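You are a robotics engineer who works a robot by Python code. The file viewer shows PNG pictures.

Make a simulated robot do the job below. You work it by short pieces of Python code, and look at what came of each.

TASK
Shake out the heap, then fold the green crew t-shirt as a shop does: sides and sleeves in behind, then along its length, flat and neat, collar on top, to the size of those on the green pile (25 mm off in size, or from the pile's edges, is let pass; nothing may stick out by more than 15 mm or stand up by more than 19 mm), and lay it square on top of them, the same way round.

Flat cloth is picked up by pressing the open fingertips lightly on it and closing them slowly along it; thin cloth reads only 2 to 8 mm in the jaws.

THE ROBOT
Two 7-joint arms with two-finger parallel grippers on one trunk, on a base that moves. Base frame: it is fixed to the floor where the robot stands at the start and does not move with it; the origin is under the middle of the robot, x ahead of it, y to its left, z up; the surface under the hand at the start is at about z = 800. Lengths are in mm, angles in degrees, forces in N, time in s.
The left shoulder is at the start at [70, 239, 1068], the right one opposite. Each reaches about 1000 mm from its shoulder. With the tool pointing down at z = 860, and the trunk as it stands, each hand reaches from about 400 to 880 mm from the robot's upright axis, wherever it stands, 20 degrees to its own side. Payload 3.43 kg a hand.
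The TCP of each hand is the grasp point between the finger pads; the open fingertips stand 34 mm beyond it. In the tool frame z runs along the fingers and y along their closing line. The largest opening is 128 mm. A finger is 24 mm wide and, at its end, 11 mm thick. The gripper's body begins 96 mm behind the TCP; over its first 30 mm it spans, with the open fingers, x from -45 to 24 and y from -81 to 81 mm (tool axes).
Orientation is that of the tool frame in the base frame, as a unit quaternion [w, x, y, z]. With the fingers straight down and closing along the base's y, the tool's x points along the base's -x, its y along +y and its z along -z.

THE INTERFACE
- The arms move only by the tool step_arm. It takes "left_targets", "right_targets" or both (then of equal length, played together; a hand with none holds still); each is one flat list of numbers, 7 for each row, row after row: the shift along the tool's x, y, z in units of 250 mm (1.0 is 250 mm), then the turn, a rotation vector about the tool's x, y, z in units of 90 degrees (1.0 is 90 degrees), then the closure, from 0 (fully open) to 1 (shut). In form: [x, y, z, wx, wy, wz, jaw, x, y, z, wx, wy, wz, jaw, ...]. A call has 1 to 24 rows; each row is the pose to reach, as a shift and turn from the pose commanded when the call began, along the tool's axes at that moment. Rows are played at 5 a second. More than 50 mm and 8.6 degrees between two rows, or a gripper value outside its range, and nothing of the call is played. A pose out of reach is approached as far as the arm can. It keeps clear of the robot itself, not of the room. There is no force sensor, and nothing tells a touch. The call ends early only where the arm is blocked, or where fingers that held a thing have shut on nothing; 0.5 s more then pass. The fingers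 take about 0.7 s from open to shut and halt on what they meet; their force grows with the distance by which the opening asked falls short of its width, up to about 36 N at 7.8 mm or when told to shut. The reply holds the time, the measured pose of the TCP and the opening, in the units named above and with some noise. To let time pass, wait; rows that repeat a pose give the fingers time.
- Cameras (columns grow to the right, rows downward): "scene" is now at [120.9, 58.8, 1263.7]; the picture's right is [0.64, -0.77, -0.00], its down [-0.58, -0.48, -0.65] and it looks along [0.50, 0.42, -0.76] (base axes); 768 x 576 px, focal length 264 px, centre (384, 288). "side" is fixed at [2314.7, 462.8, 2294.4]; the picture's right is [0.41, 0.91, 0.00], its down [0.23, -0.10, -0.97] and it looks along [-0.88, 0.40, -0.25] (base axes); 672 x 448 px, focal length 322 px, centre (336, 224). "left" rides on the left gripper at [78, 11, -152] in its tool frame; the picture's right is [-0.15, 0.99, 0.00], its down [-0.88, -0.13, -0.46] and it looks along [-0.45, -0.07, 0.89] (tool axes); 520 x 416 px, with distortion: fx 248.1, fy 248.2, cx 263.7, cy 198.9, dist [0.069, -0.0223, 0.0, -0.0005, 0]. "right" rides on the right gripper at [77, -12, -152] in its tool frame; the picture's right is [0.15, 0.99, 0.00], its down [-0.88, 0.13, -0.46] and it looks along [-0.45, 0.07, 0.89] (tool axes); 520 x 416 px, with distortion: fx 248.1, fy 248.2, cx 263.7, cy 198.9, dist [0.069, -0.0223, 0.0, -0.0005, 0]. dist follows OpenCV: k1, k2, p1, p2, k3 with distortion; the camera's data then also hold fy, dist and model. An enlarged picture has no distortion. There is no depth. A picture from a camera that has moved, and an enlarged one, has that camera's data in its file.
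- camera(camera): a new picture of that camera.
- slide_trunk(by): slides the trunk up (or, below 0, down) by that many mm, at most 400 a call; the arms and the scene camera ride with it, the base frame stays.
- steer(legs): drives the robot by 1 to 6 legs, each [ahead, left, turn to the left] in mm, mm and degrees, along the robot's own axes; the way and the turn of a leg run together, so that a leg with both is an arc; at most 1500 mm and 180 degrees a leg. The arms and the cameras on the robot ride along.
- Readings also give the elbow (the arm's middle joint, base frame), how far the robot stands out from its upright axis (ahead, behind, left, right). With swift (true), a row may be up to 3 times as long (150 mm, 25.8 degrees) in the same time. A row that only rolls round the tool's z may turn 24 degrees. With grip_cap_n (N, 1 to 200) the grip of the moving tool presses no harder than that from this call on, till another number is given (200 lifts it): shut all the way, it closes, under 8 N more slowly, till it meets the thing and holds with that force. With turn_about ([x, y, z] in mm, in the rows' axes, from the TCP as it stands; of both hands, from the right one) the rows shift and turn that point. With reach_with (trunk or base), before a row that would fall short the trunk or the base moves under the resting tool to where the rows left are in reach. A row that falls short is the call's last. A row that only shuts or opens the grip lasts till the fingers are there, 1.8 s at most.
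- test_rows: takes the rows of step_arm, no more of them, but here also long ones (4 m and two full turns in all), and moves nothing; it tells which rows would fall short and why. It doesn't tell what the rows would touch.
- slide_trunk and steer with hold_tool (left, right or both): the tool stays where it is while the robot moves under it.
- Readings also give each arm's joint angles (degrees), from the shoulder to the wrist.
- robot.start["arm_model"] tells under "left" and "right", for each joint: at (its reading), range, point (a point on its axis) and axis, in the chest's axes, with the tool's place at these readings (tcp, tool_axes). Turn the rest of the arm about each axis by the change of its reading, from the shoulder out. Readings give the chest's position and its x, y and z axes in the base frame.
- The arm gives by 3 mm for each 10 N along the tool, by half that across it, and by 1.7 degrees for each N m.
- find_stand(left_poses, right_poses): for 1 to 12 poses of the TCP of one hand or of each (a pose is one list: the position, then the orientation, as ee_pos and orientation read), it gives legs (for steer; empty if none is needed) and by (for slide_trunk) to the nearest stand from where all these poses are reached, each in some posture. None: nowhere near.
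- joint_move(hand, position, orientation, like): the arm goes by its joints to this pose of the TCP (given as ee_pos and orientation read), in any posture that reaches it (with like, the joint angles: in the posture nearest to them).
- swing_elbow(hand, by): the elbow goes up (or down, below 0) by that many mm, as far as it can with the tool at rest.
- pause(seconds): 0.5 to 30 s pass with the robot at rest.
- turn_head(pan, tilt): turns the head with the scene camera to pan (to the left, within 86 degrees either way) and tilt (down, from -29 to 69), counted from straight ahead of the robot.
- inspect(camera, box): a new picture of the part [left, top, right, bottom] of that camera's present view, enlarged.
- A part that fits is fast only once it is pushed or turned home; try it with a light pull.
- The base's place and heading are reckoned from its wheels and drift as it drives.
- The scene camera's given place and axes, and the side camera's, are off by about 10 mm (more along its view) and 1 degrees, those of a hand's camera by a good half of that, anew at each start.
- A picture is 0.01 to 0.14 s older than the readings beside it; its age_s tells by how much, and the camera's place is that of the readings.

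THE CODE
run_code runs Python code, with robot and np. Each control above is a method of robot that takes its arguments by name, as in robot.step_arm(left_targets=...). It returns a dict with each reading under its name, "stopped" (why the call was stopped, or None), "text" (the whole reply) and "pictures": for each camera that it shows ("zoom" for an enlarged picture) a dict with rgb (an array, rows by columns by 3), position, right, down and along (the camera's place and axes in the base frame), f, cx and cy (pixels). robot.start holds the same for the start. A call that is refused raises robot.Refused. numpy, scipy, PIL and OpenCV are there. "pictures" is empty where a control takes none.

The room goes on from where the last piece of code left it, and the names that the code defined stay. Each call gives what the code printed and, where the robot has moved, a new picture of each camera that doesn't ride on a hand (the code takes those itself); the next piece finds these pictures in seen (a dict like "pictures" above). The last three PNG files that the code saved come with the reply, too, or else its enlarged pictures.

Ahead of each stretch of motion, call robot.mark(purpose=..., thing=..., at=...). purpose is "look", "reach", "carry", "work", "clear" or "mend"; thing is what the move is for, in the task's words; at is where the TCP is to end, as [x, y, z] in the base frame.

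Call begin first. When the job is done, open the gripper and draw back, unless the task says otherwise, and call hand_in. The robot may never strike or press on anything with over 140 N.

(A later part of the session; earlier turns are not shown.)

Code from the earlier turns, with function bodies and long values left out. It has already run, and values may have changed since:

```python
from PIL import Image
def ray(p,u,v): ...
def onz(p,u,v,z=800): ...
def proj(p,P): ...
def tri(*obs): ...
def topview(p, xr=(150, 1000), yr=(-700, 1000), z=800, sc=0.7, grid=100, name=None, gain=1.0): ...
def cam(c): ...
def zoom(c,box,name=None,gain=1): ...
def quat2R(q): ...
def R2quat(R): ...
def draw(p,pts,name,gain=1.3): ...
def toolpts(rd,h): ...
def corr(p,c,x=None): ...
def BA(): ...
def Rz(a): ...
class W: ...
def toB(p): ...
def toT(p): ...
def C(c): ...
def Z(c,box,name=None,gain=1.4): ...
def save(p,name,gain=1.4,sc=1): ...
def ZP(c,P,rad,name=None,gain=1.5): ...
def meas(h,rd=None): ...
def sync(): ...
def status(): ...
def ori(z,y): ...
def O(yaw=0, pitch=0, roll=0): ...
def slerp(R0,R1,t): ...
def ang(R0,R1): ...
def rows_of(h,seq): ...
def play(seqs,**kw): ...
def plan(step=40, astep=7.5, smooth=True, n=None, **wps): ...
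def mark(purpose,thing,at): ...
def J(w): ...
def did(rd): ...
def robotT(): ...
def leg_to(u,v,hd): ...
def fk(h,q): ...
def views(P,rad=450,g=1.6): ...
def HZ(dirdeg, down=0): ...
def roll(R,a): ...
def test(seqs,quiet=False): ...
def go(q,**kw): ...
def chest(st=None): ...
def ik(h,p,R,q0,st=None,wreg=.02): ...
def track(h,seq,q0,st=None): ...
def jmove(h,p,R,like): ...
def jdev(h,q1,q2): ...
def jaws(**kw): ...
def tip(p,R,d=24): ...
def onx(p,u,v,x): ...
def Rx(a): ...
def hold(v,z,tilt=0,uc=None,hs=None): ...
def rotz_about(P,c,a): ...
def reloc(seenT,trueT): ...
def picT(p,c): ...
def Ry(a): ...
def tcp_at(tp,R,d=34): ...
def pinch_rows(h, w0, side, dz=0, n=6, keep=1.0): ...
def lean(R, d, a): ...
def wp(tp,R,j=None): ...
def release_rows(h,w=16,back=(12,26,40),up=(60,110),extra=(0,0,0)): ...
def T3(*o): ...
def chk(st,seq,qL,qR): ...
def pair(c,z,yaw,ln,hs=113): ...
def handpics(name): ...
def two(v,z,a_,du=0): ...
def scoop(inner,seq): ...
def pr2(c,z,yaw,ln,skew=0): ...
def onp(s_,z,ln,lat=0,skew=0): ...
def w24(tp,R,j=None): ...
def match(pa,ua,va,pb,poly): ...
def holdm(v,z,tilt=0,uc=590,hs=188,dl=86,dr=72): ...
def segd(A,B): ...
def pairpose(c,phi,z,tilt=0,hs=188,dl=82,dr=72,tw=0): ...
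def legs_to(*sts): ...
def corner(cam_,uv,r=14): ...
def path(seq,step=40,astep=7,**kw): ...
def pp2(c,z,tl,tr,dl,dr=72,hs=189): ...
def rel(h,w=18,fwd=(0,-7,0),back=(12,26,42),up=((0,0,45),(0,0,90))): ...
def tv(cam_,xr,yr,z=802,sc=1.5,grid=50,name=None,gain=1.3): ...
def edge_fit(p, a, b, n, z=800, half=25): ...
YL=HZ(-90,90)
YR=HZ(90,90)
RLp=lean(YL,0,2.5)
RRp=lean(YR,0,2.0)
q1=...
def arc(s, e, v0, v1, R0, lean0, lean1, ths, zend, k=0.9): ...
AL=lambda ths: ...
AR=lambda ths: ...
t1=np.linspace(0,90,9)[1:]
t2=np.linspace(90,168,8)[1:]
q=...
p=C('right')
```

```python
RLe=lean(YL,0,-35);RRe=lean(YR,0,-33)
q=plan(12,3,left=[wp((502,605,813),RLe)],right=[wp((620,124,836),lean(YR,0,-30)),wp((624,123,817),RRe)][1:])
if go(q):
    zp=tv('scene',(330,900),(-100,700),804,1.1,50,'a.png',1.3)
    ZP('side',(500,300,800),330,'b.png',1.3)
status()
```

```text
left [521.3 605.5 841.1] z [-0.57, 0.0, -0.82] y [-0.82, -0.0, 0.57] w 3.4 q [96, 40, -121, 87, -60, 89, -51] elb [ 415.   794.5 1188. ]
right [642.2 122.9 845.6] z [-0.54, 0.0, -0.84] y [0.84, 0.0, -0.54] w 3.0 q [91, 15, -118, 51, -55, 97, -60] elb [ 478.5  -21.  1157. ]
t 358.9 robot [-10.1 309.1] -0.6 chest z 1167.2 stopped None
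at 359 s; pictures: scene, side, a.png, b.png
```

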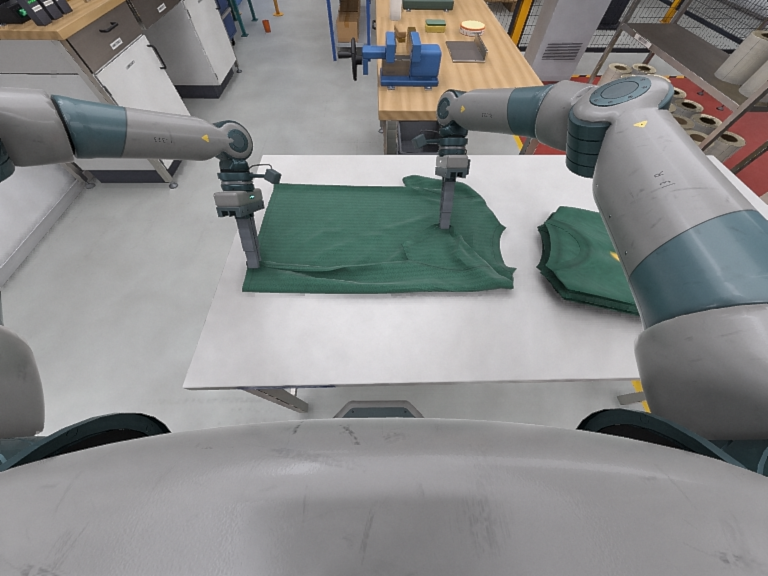

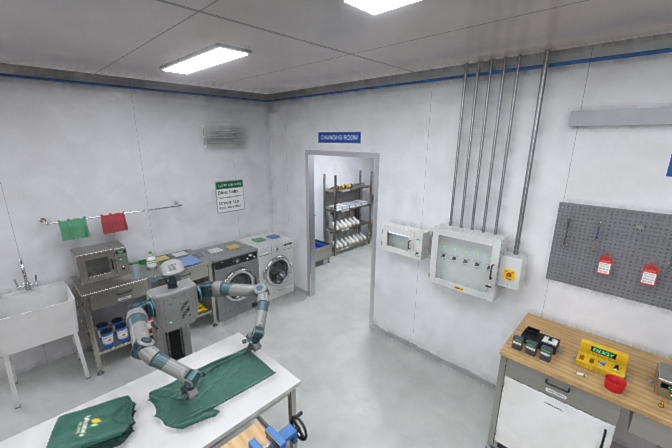

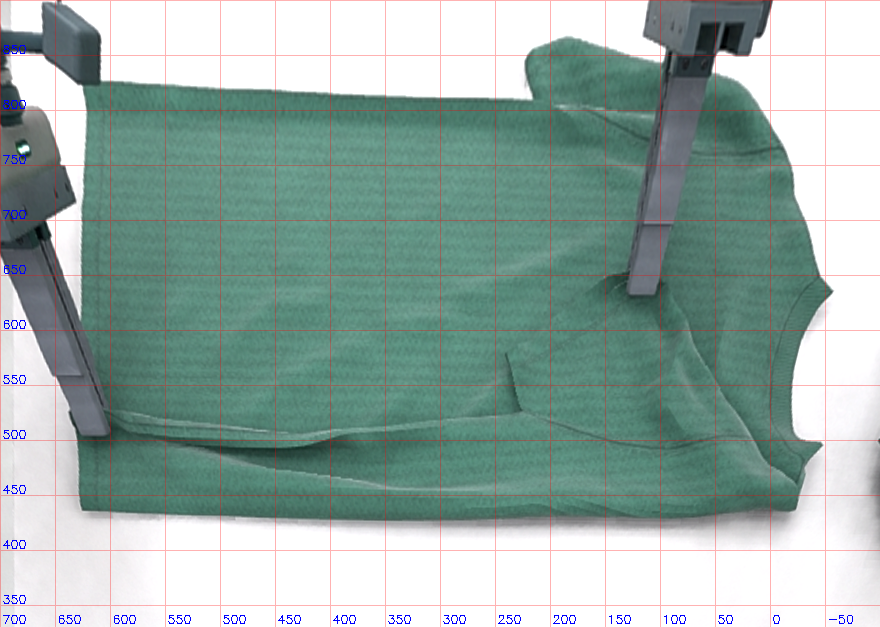

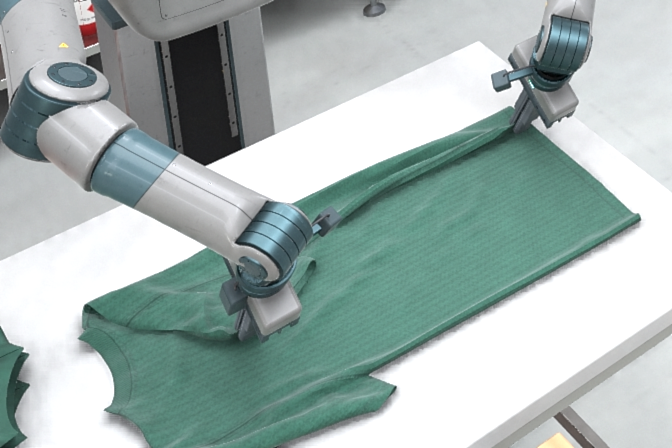

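```python
q=plan(12,3,left=[wp((508,606,813),RLe)],right=[wp((631,124,817),RRe)])
if go(q):
    q={'left':release_rows('left',16,(12,26,40),(50,90),(30,0,0)),'right':release_rows('right',16,(12,26,40),(50,90),(-20,0,0))}
    mark('clear',"green crew t-shirt",q['left'][-1][0])
    go(q)
status()
zp=tv('scene',(330,900),(-100,700),804,1.1,50,'a.png',1.3)
ZP('side',(570,300,800),300,'b.png',1.3)
ZP('side',(830,130,800),130,'c.png',1.5)
```

```text
left [580.5 606.  943.5] z [-0.57, -0.0, -0.82] y [-0.82, -0.0, 0.57] w 16.3 q [103, 35, -119, 75, -54, 101, -56] elb [ 427.1  767.3 1234. ]
right [651.7 124.1 948.1] z [-0.54, 0.0, -0.84] y [0.84, 0.0, -0.54] w 16.0 q [98, 16, -115, 52, -52, 105, -58] elb [ 475.9  -24.2 1213. ]
t 362.1 robot [-10.1 309.1] -0.6 chest z 1167.9 stopped None
at 362 s; pictures: scene, side, a.png, b.png, c.png
```

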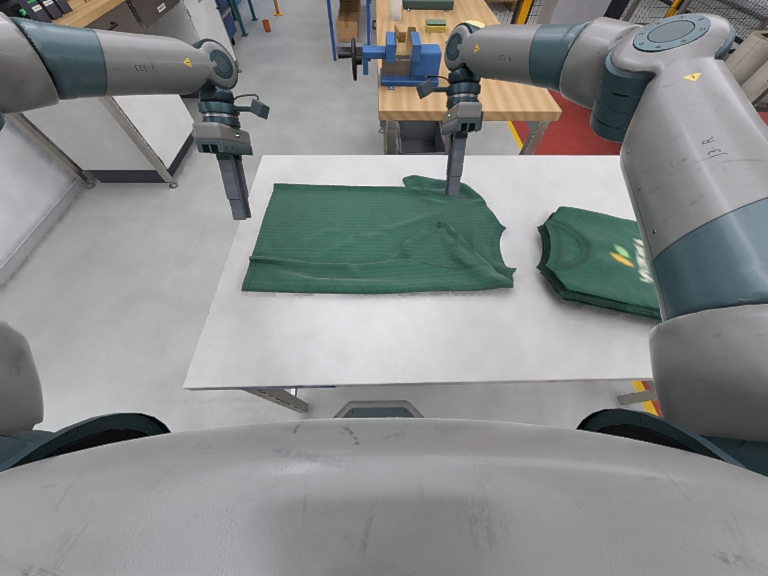

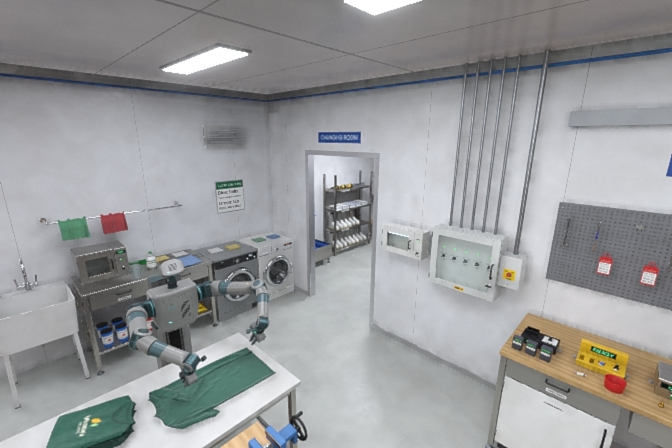

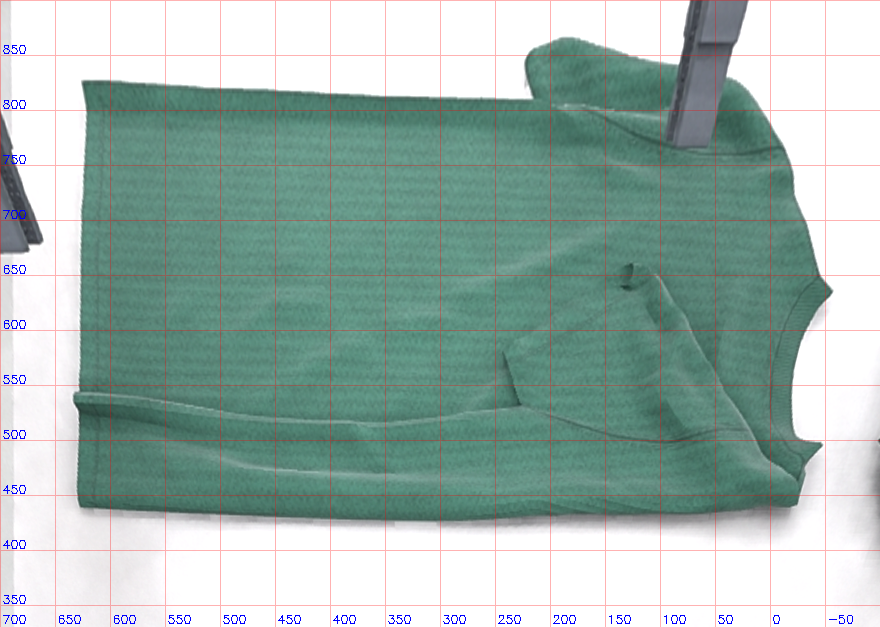

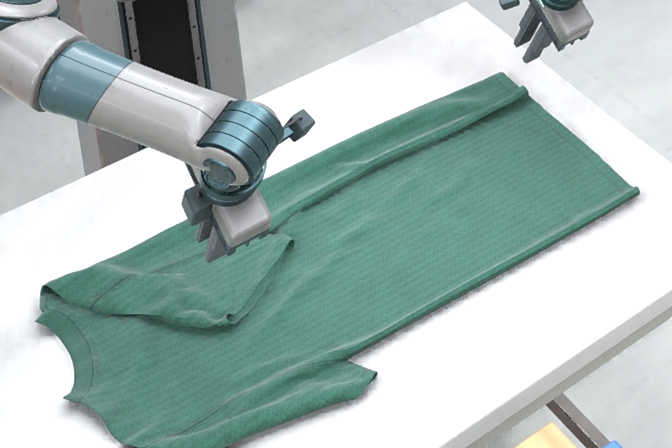

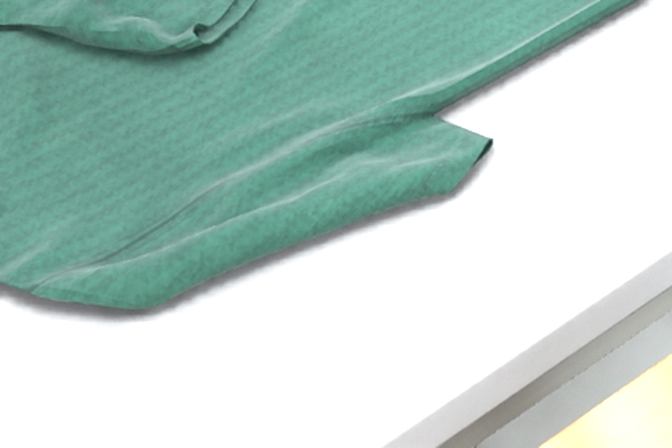

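```python
mark('reach',"green crew t-shirt's far hem corner and sleeve",(793,603,836))
did(robot.steer(legs=[[45,0,0]]))
q1=plan(40,7.5,left=[wp((795,602,880),YL,J(40))],right=[wp((828,100,880),HZ(100,90),J(44))])
if go(q1):
    status()
    zp=tv('scene',(330,900),(-100,700),804,1.1,50,'a.png',1.3)
    l=tv('left',(720,880),(520,680),803,4,20,'b.png',1.3)
    r=tv('right',(720,900),(20,250),803,3.3,20,'c.png',1.4)
```

```text
left [795.1 601.9 913.8] z [-0.0, -0.01, -1.0] y [-1.0, -0.0, 0.0] w 40.3 q [101, 31, -116, 65, -72, 76, -60] elb [ 488.3  740.2 1226. ]
right [828.5 100.3 914.1] z [-0.0, -0.0, -1.0] y [0.98, 0.18, -0.01] w 44.1 q [98, 17, -114, 51, -70, 78, -71] elb [ 518.5  -34.3 1211. ]
t 365.4 robot [ 39.  310.4] -0.9 chest z 1167.9 stopped None
at 365 s; pictures: scene, side, a.png, b.png, c.png
```

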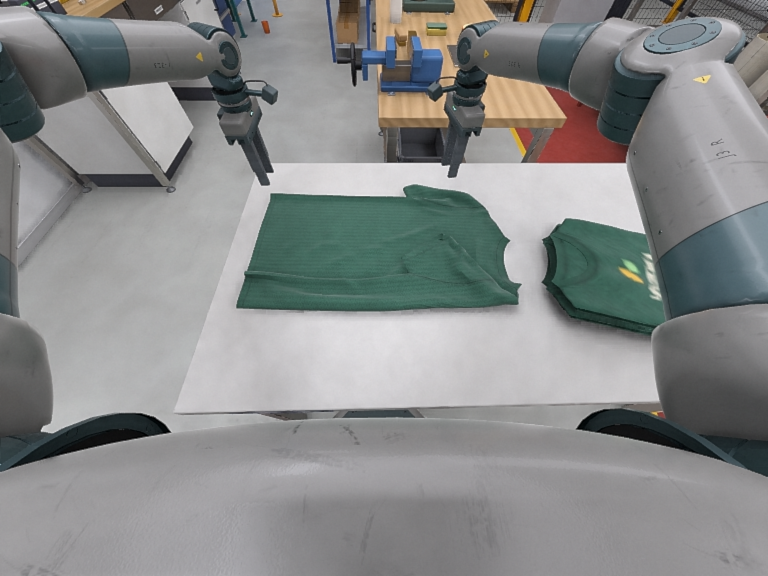

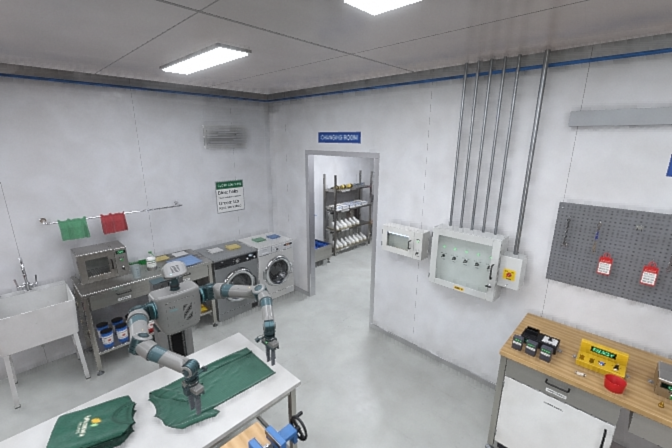

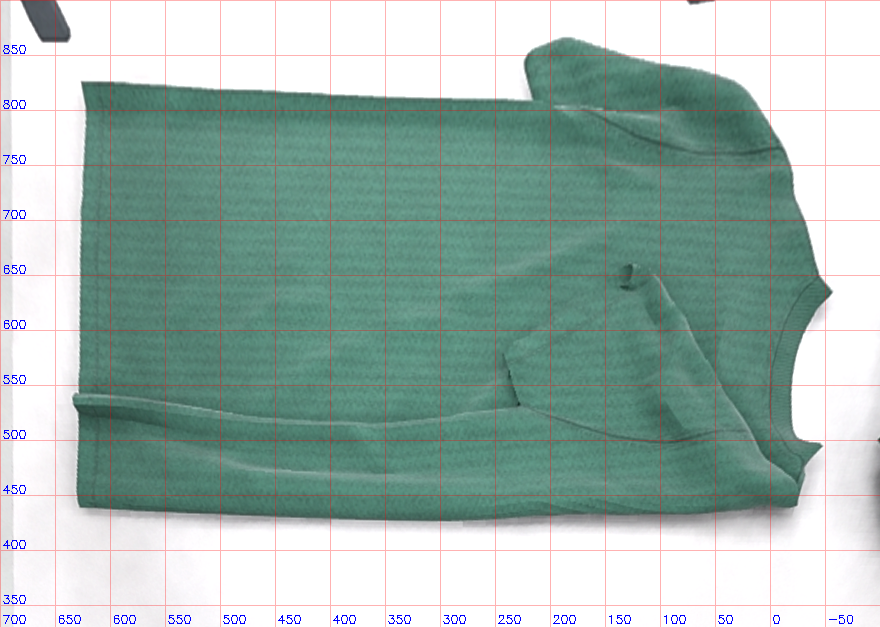

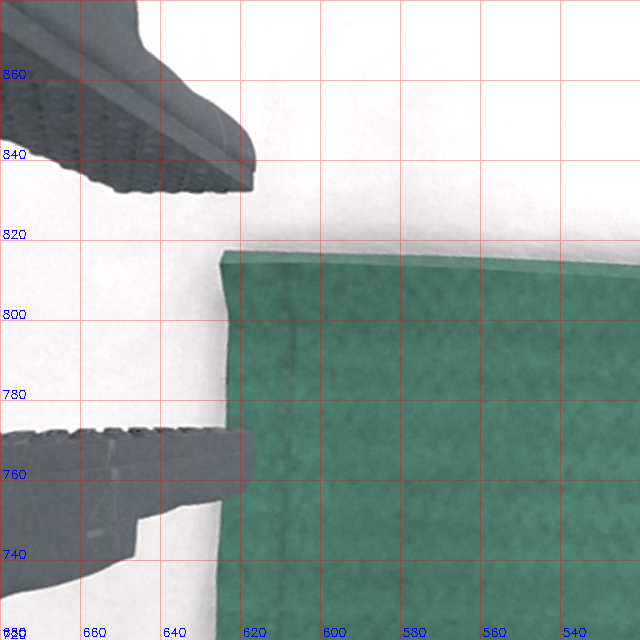

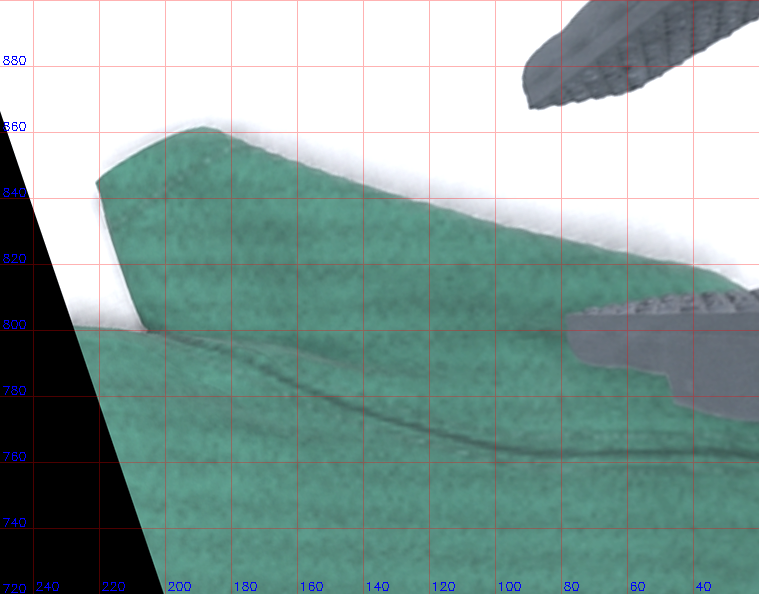

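```python
YR2=HZ(80,90)
RLp=lean(YL,180,2.5);RRp=lean(YR2,170,4)
q1=plan(22,7,left=[wp((800.5,602,822),RLp),wp((800.5,602,802.0),RLp)],right=[wp((815,104,824),RRp),wp((815,104,803),RRp)])
if go(q1):
    print(tip(*meas('left'),34),tip(*meas('right'),34))
    go({'left':pinch_rows('left',40,1),'right':pinch_rows('right',44,-1)})
status();handpics('a.png')
ZP('side',(800,350,800),260,'b.png',1.3)
```

```text
[801.1 601.7 802. ] [815.6 103.7 803.4]
left [784.9 601.7 836.2] z [-0.05, -0.0, -1.0] y [-1.0, -0.0, 0.05] w 3.0 q [95, 30, -119, 62, -72, 71, -61] elb [ 497.8  729.4 1186. ]
right [798.1 106.7 837.6] z [-0.07, 0.01, -1.0] y [0.98, -0.17, -0.07] w 3.8 q [93, 18, -118, 54, -68, 74, -49] elb [ 519.2  -40.1 1178. ]
t 368.6 robot [ 39.1 310.4] -0.9 chest z 1167.4 stopped None
at 369 s; pictures: scene, side, a.png, b.png
```

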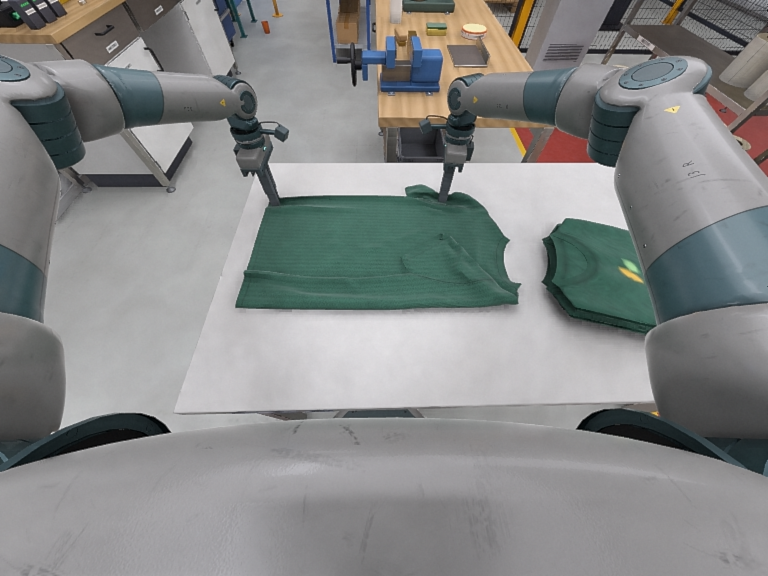

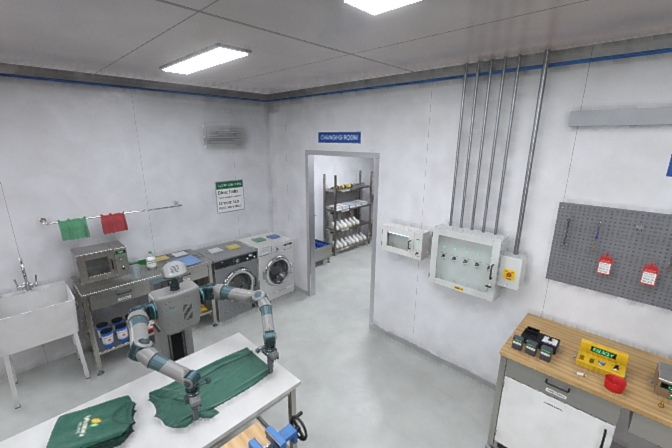

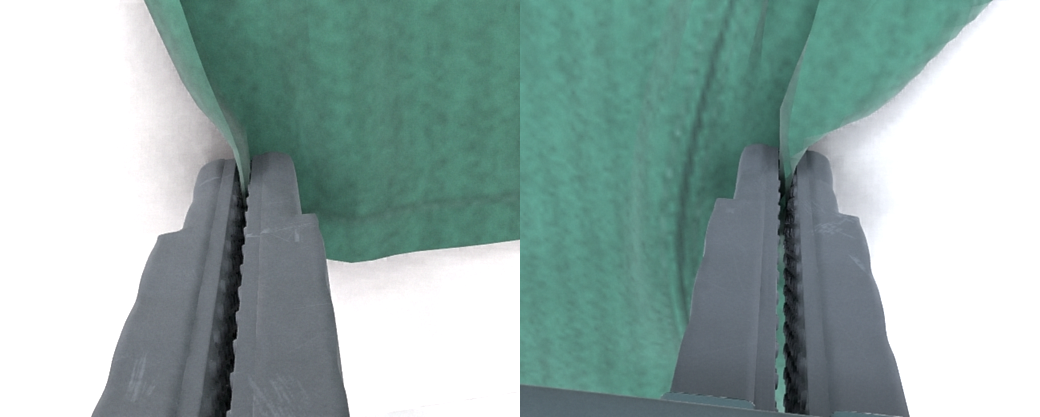

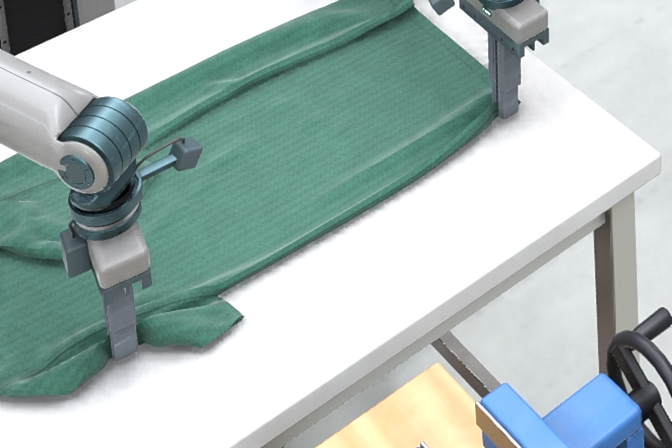

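```python
mark('work',"green crew t-shirt's far side",(585,105,850))
ths=np.linspace(0,168,14)[1:]
QL=arc(783,634,602,604,YL,-2.5,33,ths,812,.8)
QR=[arc(796,600,107,104,HZ(80+20*th/180,90),-4,28,[th],819,.9)[0] for th in ths]
go({'left':QL,'right':QR});status()
zp=tv('scene',(330,900),(-100,700),804,1.1,50,'a.png',1.3)
ZP('side',(600,300,800),300,'b.png',1.3)
p=C('right'); save(p,'c.png',1.3,1.3)
```

```text
left [618.7 603.8 853.9] z [0.5, -0.0, -0.87] y [-0.87, -0.0, -0.5] w 2.7 q [100, 57, -122, 127, -134, 62, -4] elb [ 369.   888.1 1193. ]
right [587.2 103.9 868. ] z [0.43, -0.0, -0.9] y [0.89, 0.15, 0.42] w 3.8 q [105, 40, -125, 130, -126, 65, 1] elb [ 436.9 -193.9 1237. ]
t 372.2 robot [ 39.  310.3] -0.9 chest z 1167.8 stopped None
at 372 s; pictures: scene, side, a.png, b.png, c.png
```

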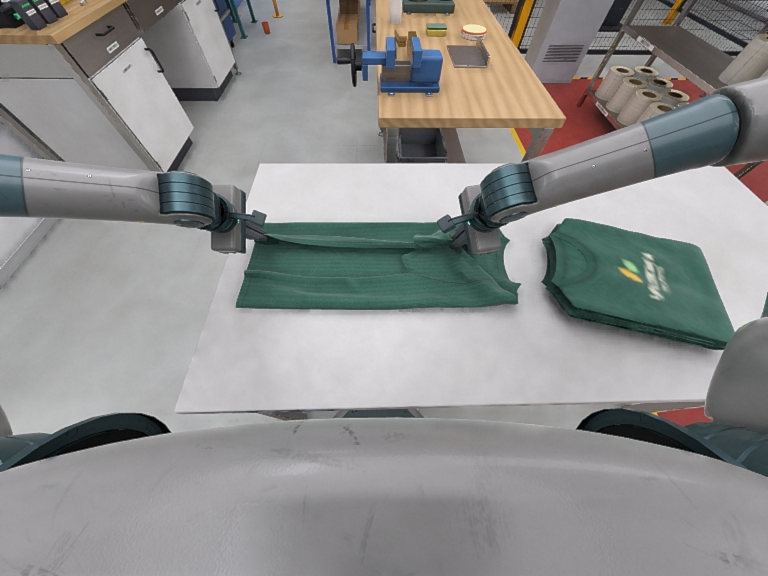

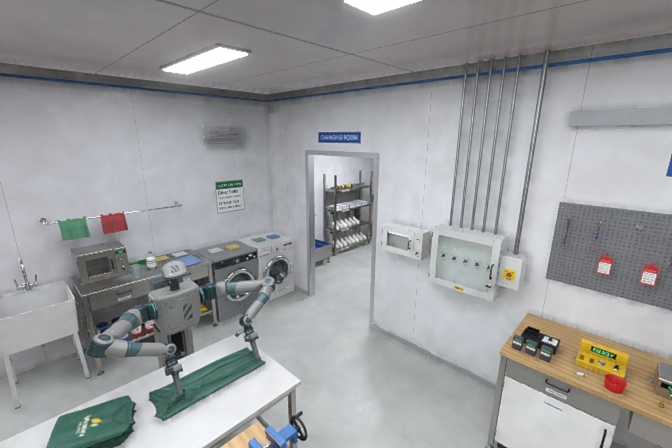

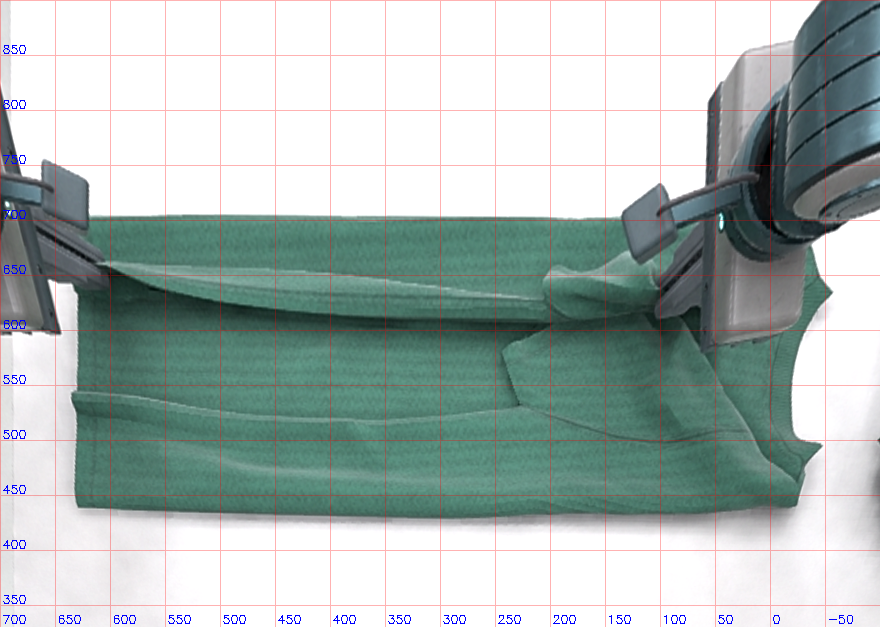

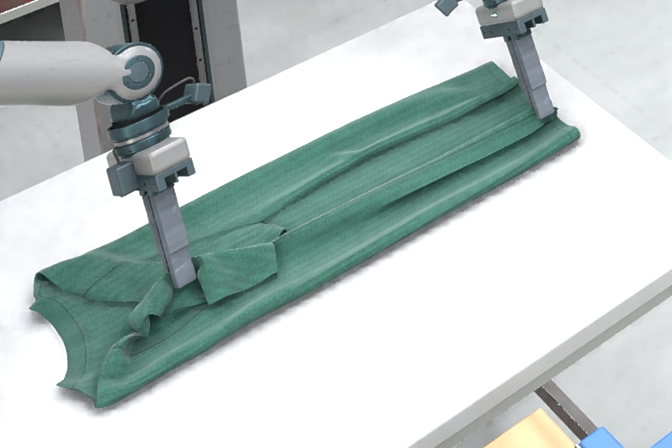

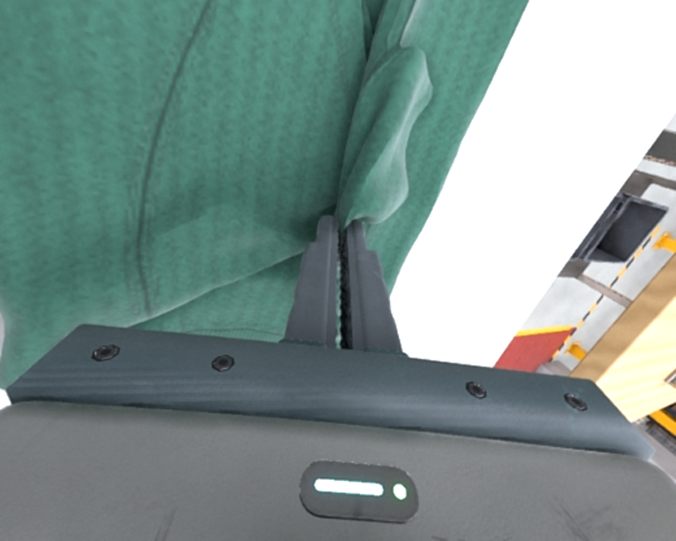

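```python
zs_=tv('side',(380,800),(-100,700),804,1.1,50,'a.png',1.3)
for z_ in (800,):
    print('table far edge by side',edge_fit(zs_,(977,100),(977,500),3,800).round(1).tolist())
print('side',edge_fit(zs_,(695,0),(700,600),7,806).round(1).tolist())
print('scene',edge_fit(zp,(700,180),(700,600),5,806).round(1).tolist())
print('scene near',edge_fit(zp,(435,0),(435,600),7,806).round(1).tolist())
print(zs_['position'],zp['position'])
l=tv('left',(560,760),(420,660),806,3,20,'b.png',1.3)
r=tv('right',(560,760),(-60,280),806,2.5,20,'c.png',1.3)
```

```text
table far edge by side [[978.0, 100.0], [978.5, 300.0], [979.0, 500.0]]
side [[695.5, -0.0], [695.8, 100.0], [698.2, 200.0], [700.0, 300.0], [701.3, 400.0], [692.7, 500.1], [702.5, 600.0]]
scene [[699.5, 180.0], [701.0, 285.0], [702.0, 390.0], [703.0, 495.0], [701.5, 600.0]]
scene near [[438.5, 0.0], [431.0, 100.0], [431.0, 200.0], [427.5, 300.0], [430.0, 400.0], [432.5, 500.0], [436.5, 600.0]]
[2322.3 -391.9 2291.9] [ 162.1  303.3 1351. ]
at 372 s; pictures: a.png, b.png, c.png
```

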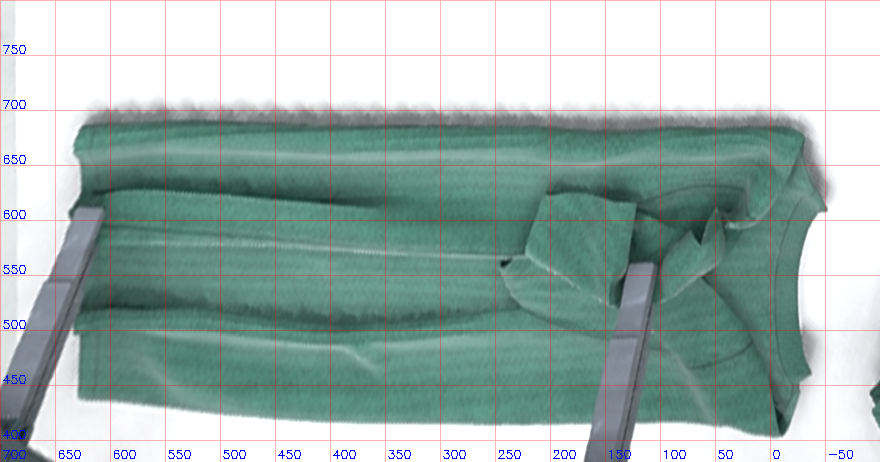

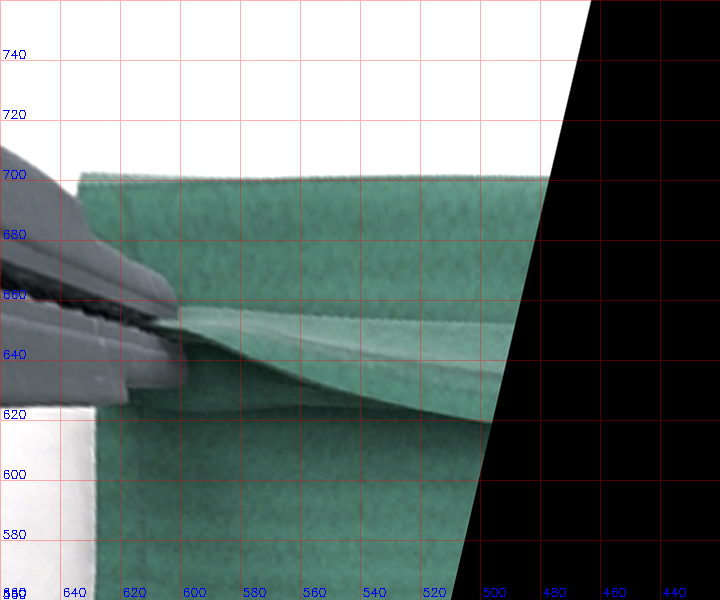

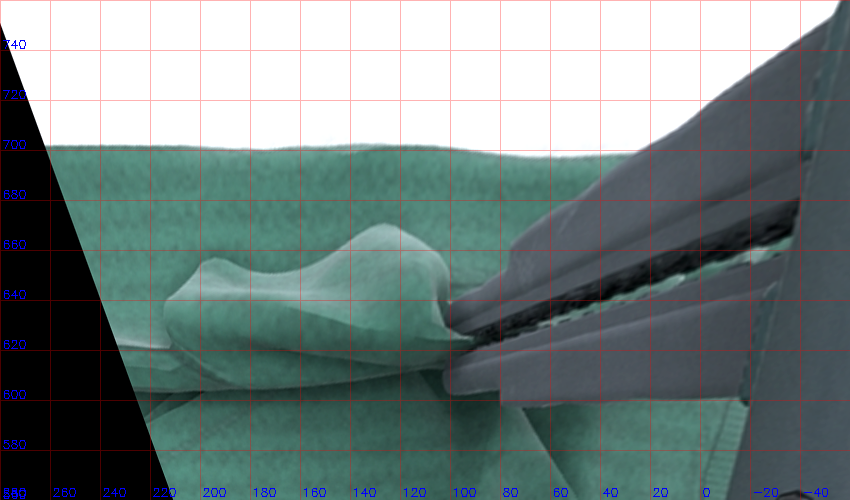

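```python
RLe=lean(YL,0,36);RRe=lean(HZ(100,90),0,34)
q=plan(9,3,left=[wp((648,604,822),RLe),wp((653,604,813),RLe)],right=[wp((612,104,834),RRe),wp((616,104,820),RRe)])
go(q);status()
zs_=tv('side',(380,800),(-100,700),804,1.1,50,'a.png',1.3)
zp=tv('scene',(380,800),(-100,700),804,1.1,50,'b.png',1.3)
print('scene',edge_fit(zp,(710,180),(710,600),5,806).round(1).tolist())
```

```text
left [632.9 602.7 841.2] z [0.59, 0.0, -0.81] y [-0.81, 0.0, -0.59] w 2.7 q [95, 57, -121, 127, -145, 62, 1] elb [ 371.7  886.9 1173. ]
right [596.7 103.4 847.9] z [0.56, 0.0, -0.83] y [0.82, 0.17, 0.55] w 3.8 q [97, 42, -123, 132, -142, 71, 6] elb [ 438.1 -201.1 1192. ]
t 373.7 robot [ 39.  310.4] -0.9 chest z 1167.5 stopped None
scene [[700.0, 180.0], [701.5, 285.0], [702.0, 390.0], [703.0, 495.0], [701.5, 600.0]]
at 374 s; pictures: scene, side, a.png, b.png
```

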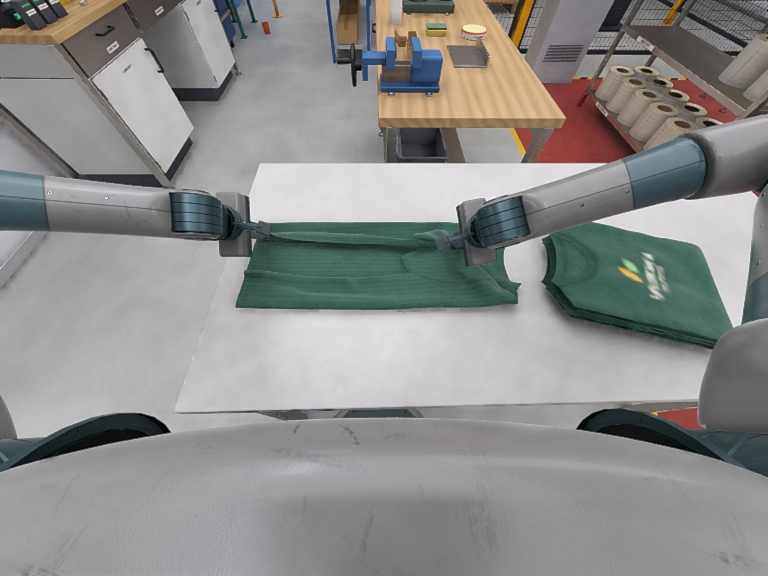

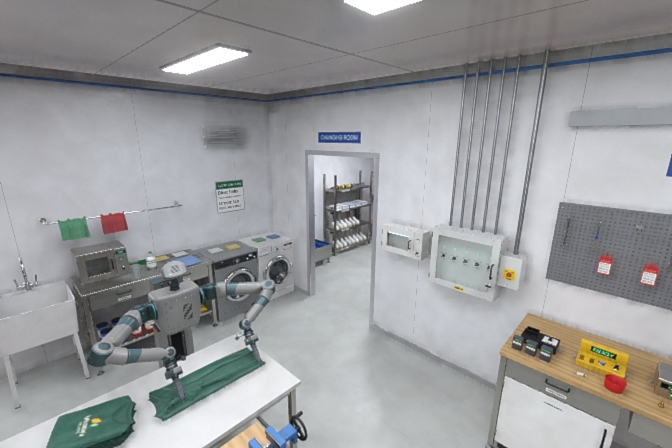

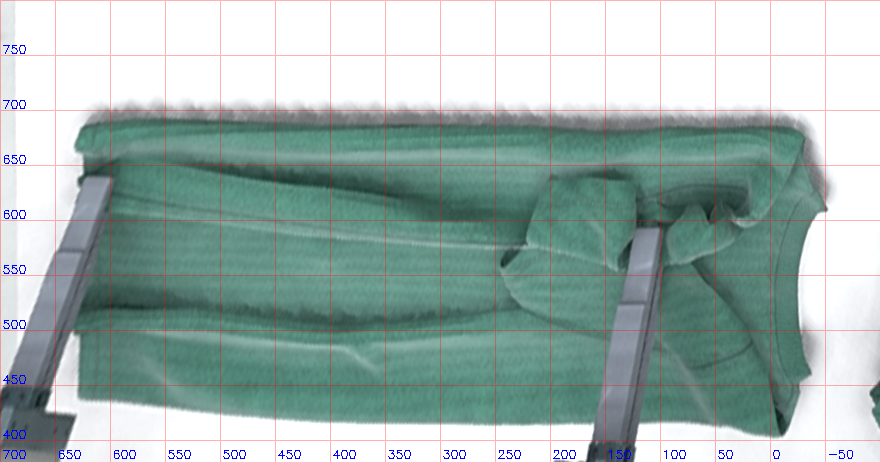

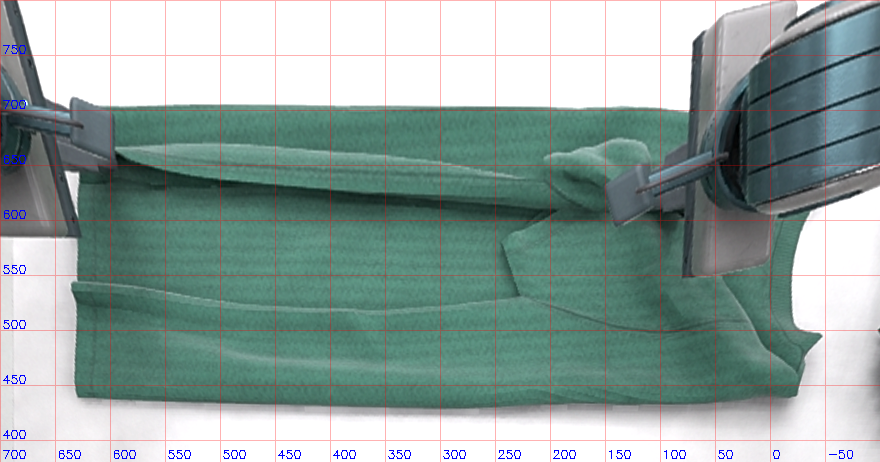

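```python
q=plan(10,3,left=[wp((633,604,813),RLe)],right=[wp((598,104,820),RRe)])
if go(q):
    q={'left':release_rows('left',16,(12,26,40),(50,90),(15,30,0)),'right':release_rows('right',16,(12,26,40),(50,90),(30,0,0))}
    mark('clear',"green crew t-shirt",q['right'][-1][0])
    go(q)
status()
zp=tv('scene',(380,800),(-100,700),804,1.1,50,'a.png',1.3)
ZP('side',(600,300,800),260,'b.png',1.3)
r=tv('right',(500,740),(-40,280),812,2.6,20,'c.png',1.4)
```

```text
left [604.4 633.9 942. ] z [0.59, 0.0, -0.81] y [-0.81, 0.0, -0.59] w 16.0 q [109, 66, -120, 135, -130, 66, -10] elb [ 309.1  923.3 1219. ]
right [585.9 104.1 951. ] z [0.56, 0.0, -0.83] y [0.82, 0.17, 0.55] w 15.6 q [109, 44, -118, 137, -127, 73, 1] elb [ 415.4 -212.9 1264. ]
t 377.0 robot [ 39.  310.3] -0.9 chest z 1169.0 stopped None
at 377 s; pictures: scene, side, a.png, b.png, c.png
```

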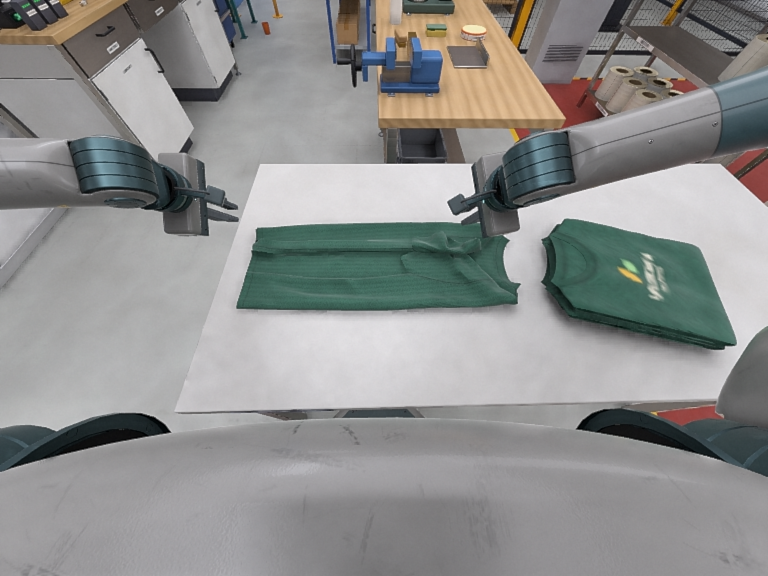

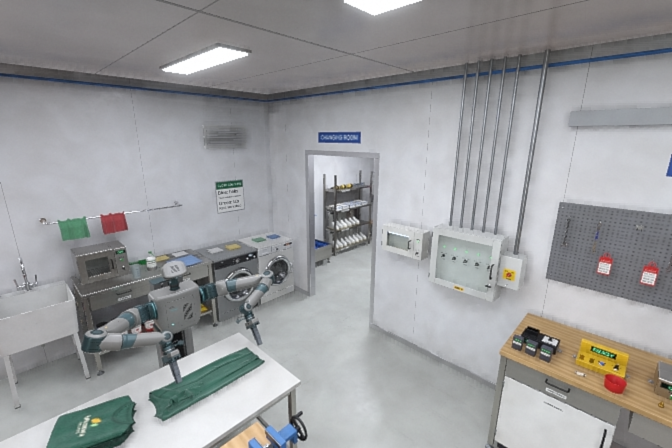

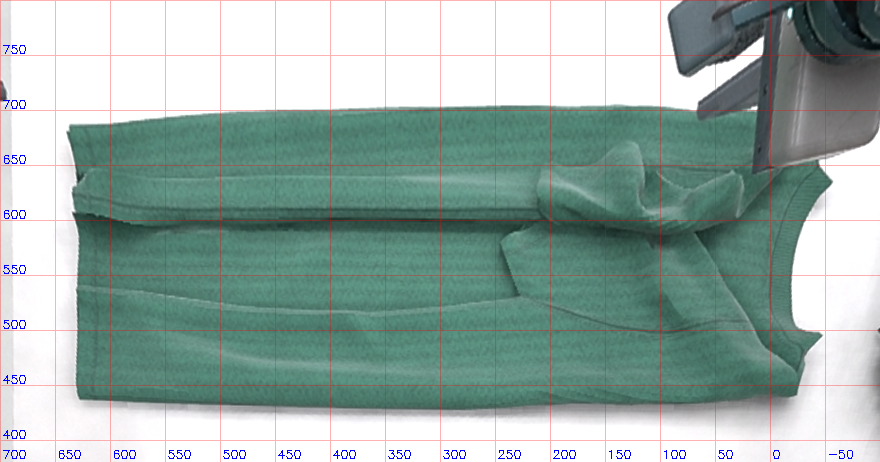

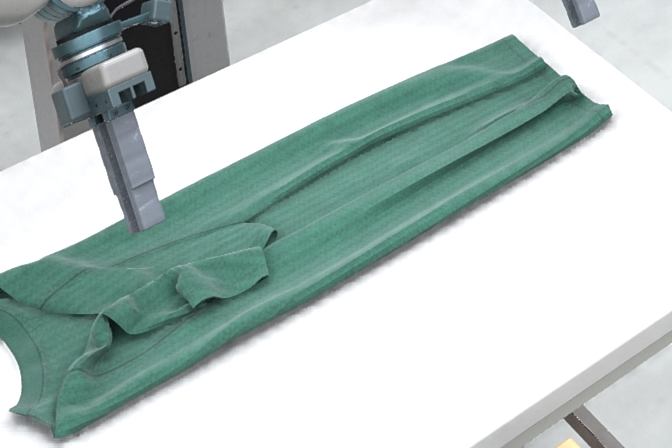

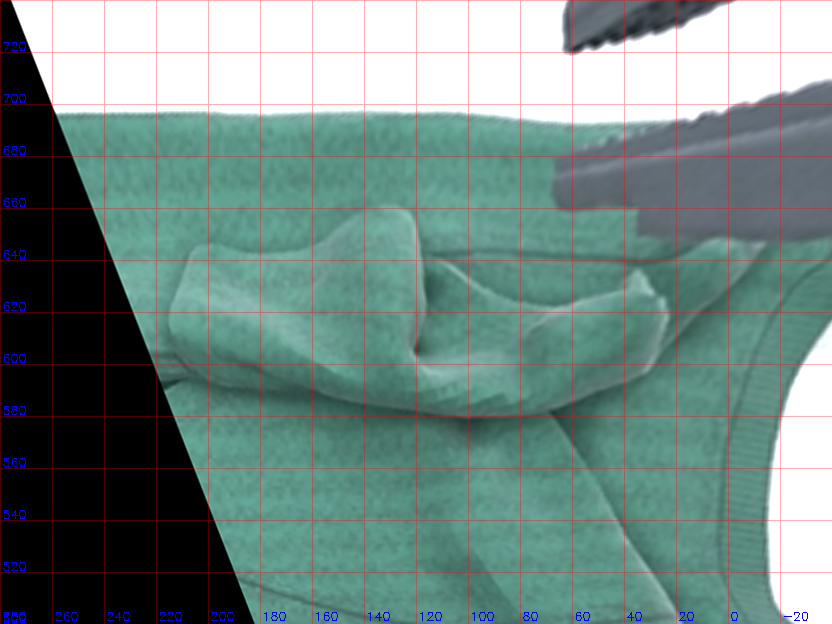

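```python
a=ZP('side',(620,110,820),100,'a.png',1.7)
b=ZP('scene',(620,110,820),110,'b.png',1.7)
c1=ZP('side',(620,560,810),100,None);c2=ZP('left',(630,520,810),90,None)
Image.fromarray(np.clip(np.hstack([c1['rgb'][:416],c2['rgb'][:416]])*1.6,0,255).astype(np.uint8)).save('c.png')
```

```text
at 377 s; pictures: a.png, b.png, c.png
```

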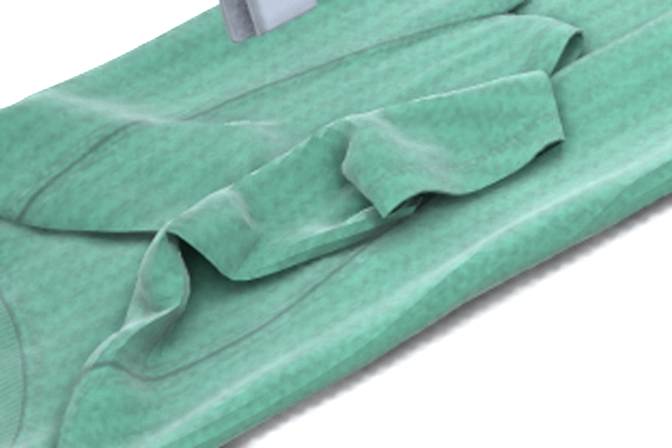

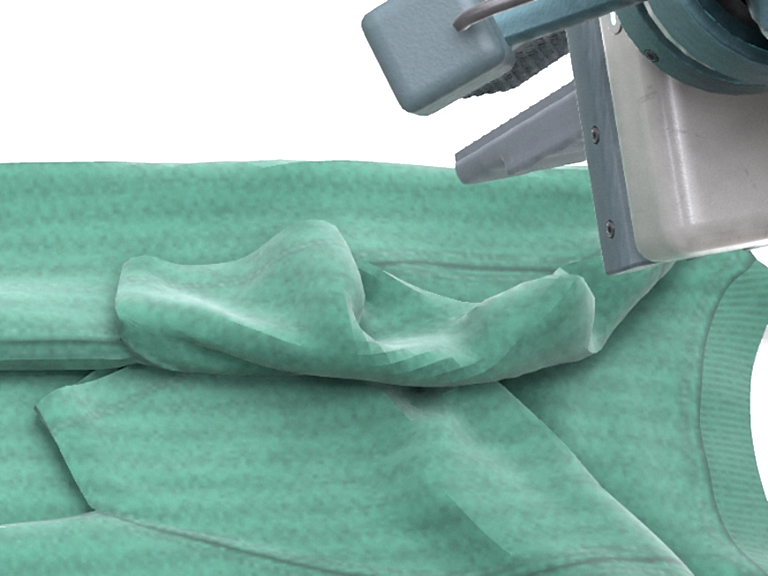

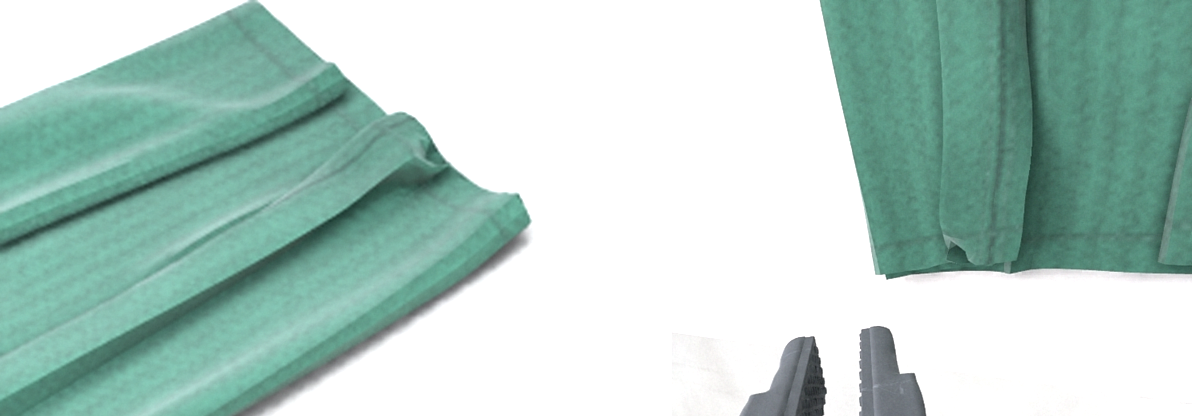

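```python
rr=Z('right',[230,60,400,200],'a.png',1.6)
print('cuff corner',match(a,387,217,b,[(250,255),(290,225),(320,220),(345,240),(362,285)]))
print('cuff edge',match(a,430,192,b,[(200,265),(250,255),(290,225),(320,220),(345,240)]))
print('cuff low',match(a,563,140,b,[(118,290),(125,262),(145,255),(200,265)]))
print('ridge',match(a,345,120,b,[(362,285),(350,320),(365,350),(420,360)]))
# hem end
print('hem top',match(c1,400,113,c2,[(1000-672,262),(1020-672,262),(1022-672,230)]))
print('hem wing',match(c1,440,165,c2,[(945-672,262),(945-672,235)]))
print('hem fold',match(c1,528,220,c2,[(875-672,270),(887-672,280)]),match(c1,520,194,c2,[(870-672,262),(875-672,273),(887-672,280)]))
print('wing v500',match(c1,300,240,c2,[(943-672,230),(940-672,120),(945-672,0)]))
Image.fromarray(np.clip(c2['rgb']*1.6,0,255).astype(np.uint8)).save('b.png')
```

```text
cuff corner (0.2, array([636., 125., 829.]), (347, 244))
cuff edge (0.2, array([642., 143., 834.]), (302, 223))
cuff low (0.0, array([638., 204., 820.]), (139, 257))
ridge (0.0, array([579., 131., 841.]), (361, 342))
hem top (0.2, array([588., 614., 828.]), (349, 251))
hem wing (0.0, array([626., 610., 823.]), (273, 240))
hem fold (4.0, array([676., 626., 813.]), (203, 270)) (0.0, array([671., 624., 823.]), (201, 268))
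wing v500 (0.2, array([623., 539., 820.]), (270, 66))
at 377 s; pictures: a.png, b.png
```

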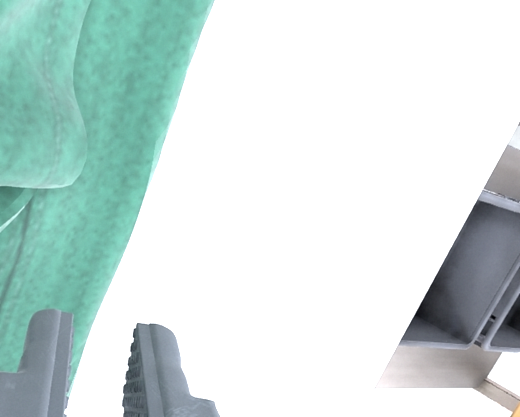

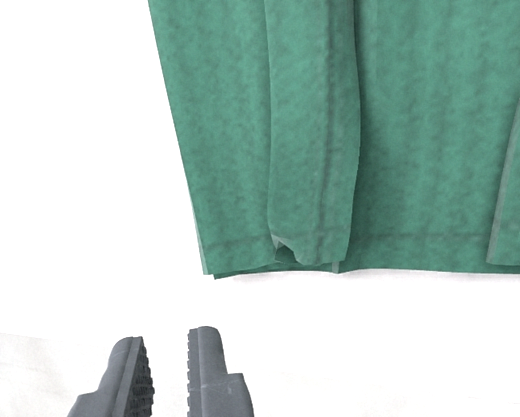

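```python
RLp=lean(YL,0,6.5);RRp=HZ(72,90)
mark('mend',"green crew t-shirt's far side",tcp_at((627,141,820),RRp))
q1=plan(30,7.5,left=[wp((608,598,858),RLp,J(50))],right=[wp((627,141,868),RRp,J(40))])
go(q1);status()
l=tv('left',(540,700),(520,680),820,4,20,'a.png',1.4)
r=tv('right',(550,710),(60,220),830,4,20,'b.png',1.4)
```

```text
left [604.5 597.8 891.4] z [0.11, -0.0, -0.99] y [-0.99, -0.0, -0.11] w 49.8 q [108, 52, -120, 116, -93, 67, -26] elb [ 393.1  861.  1239. ]
right [626.1 141.5 901.9] z [-0.0, 0.0, -1.0] y [0.95, -0.31, -0.0] w 39.5 q [102, 33, -112, 105, -84, 72, -4] elb [ 470.4 -145.4 1237. ]
t 378.9 robot [ 39.  310.4] -0.9 chest z 1167.9 stopped None
at 379 s; pictures: scene, side, a.png, b.png
```

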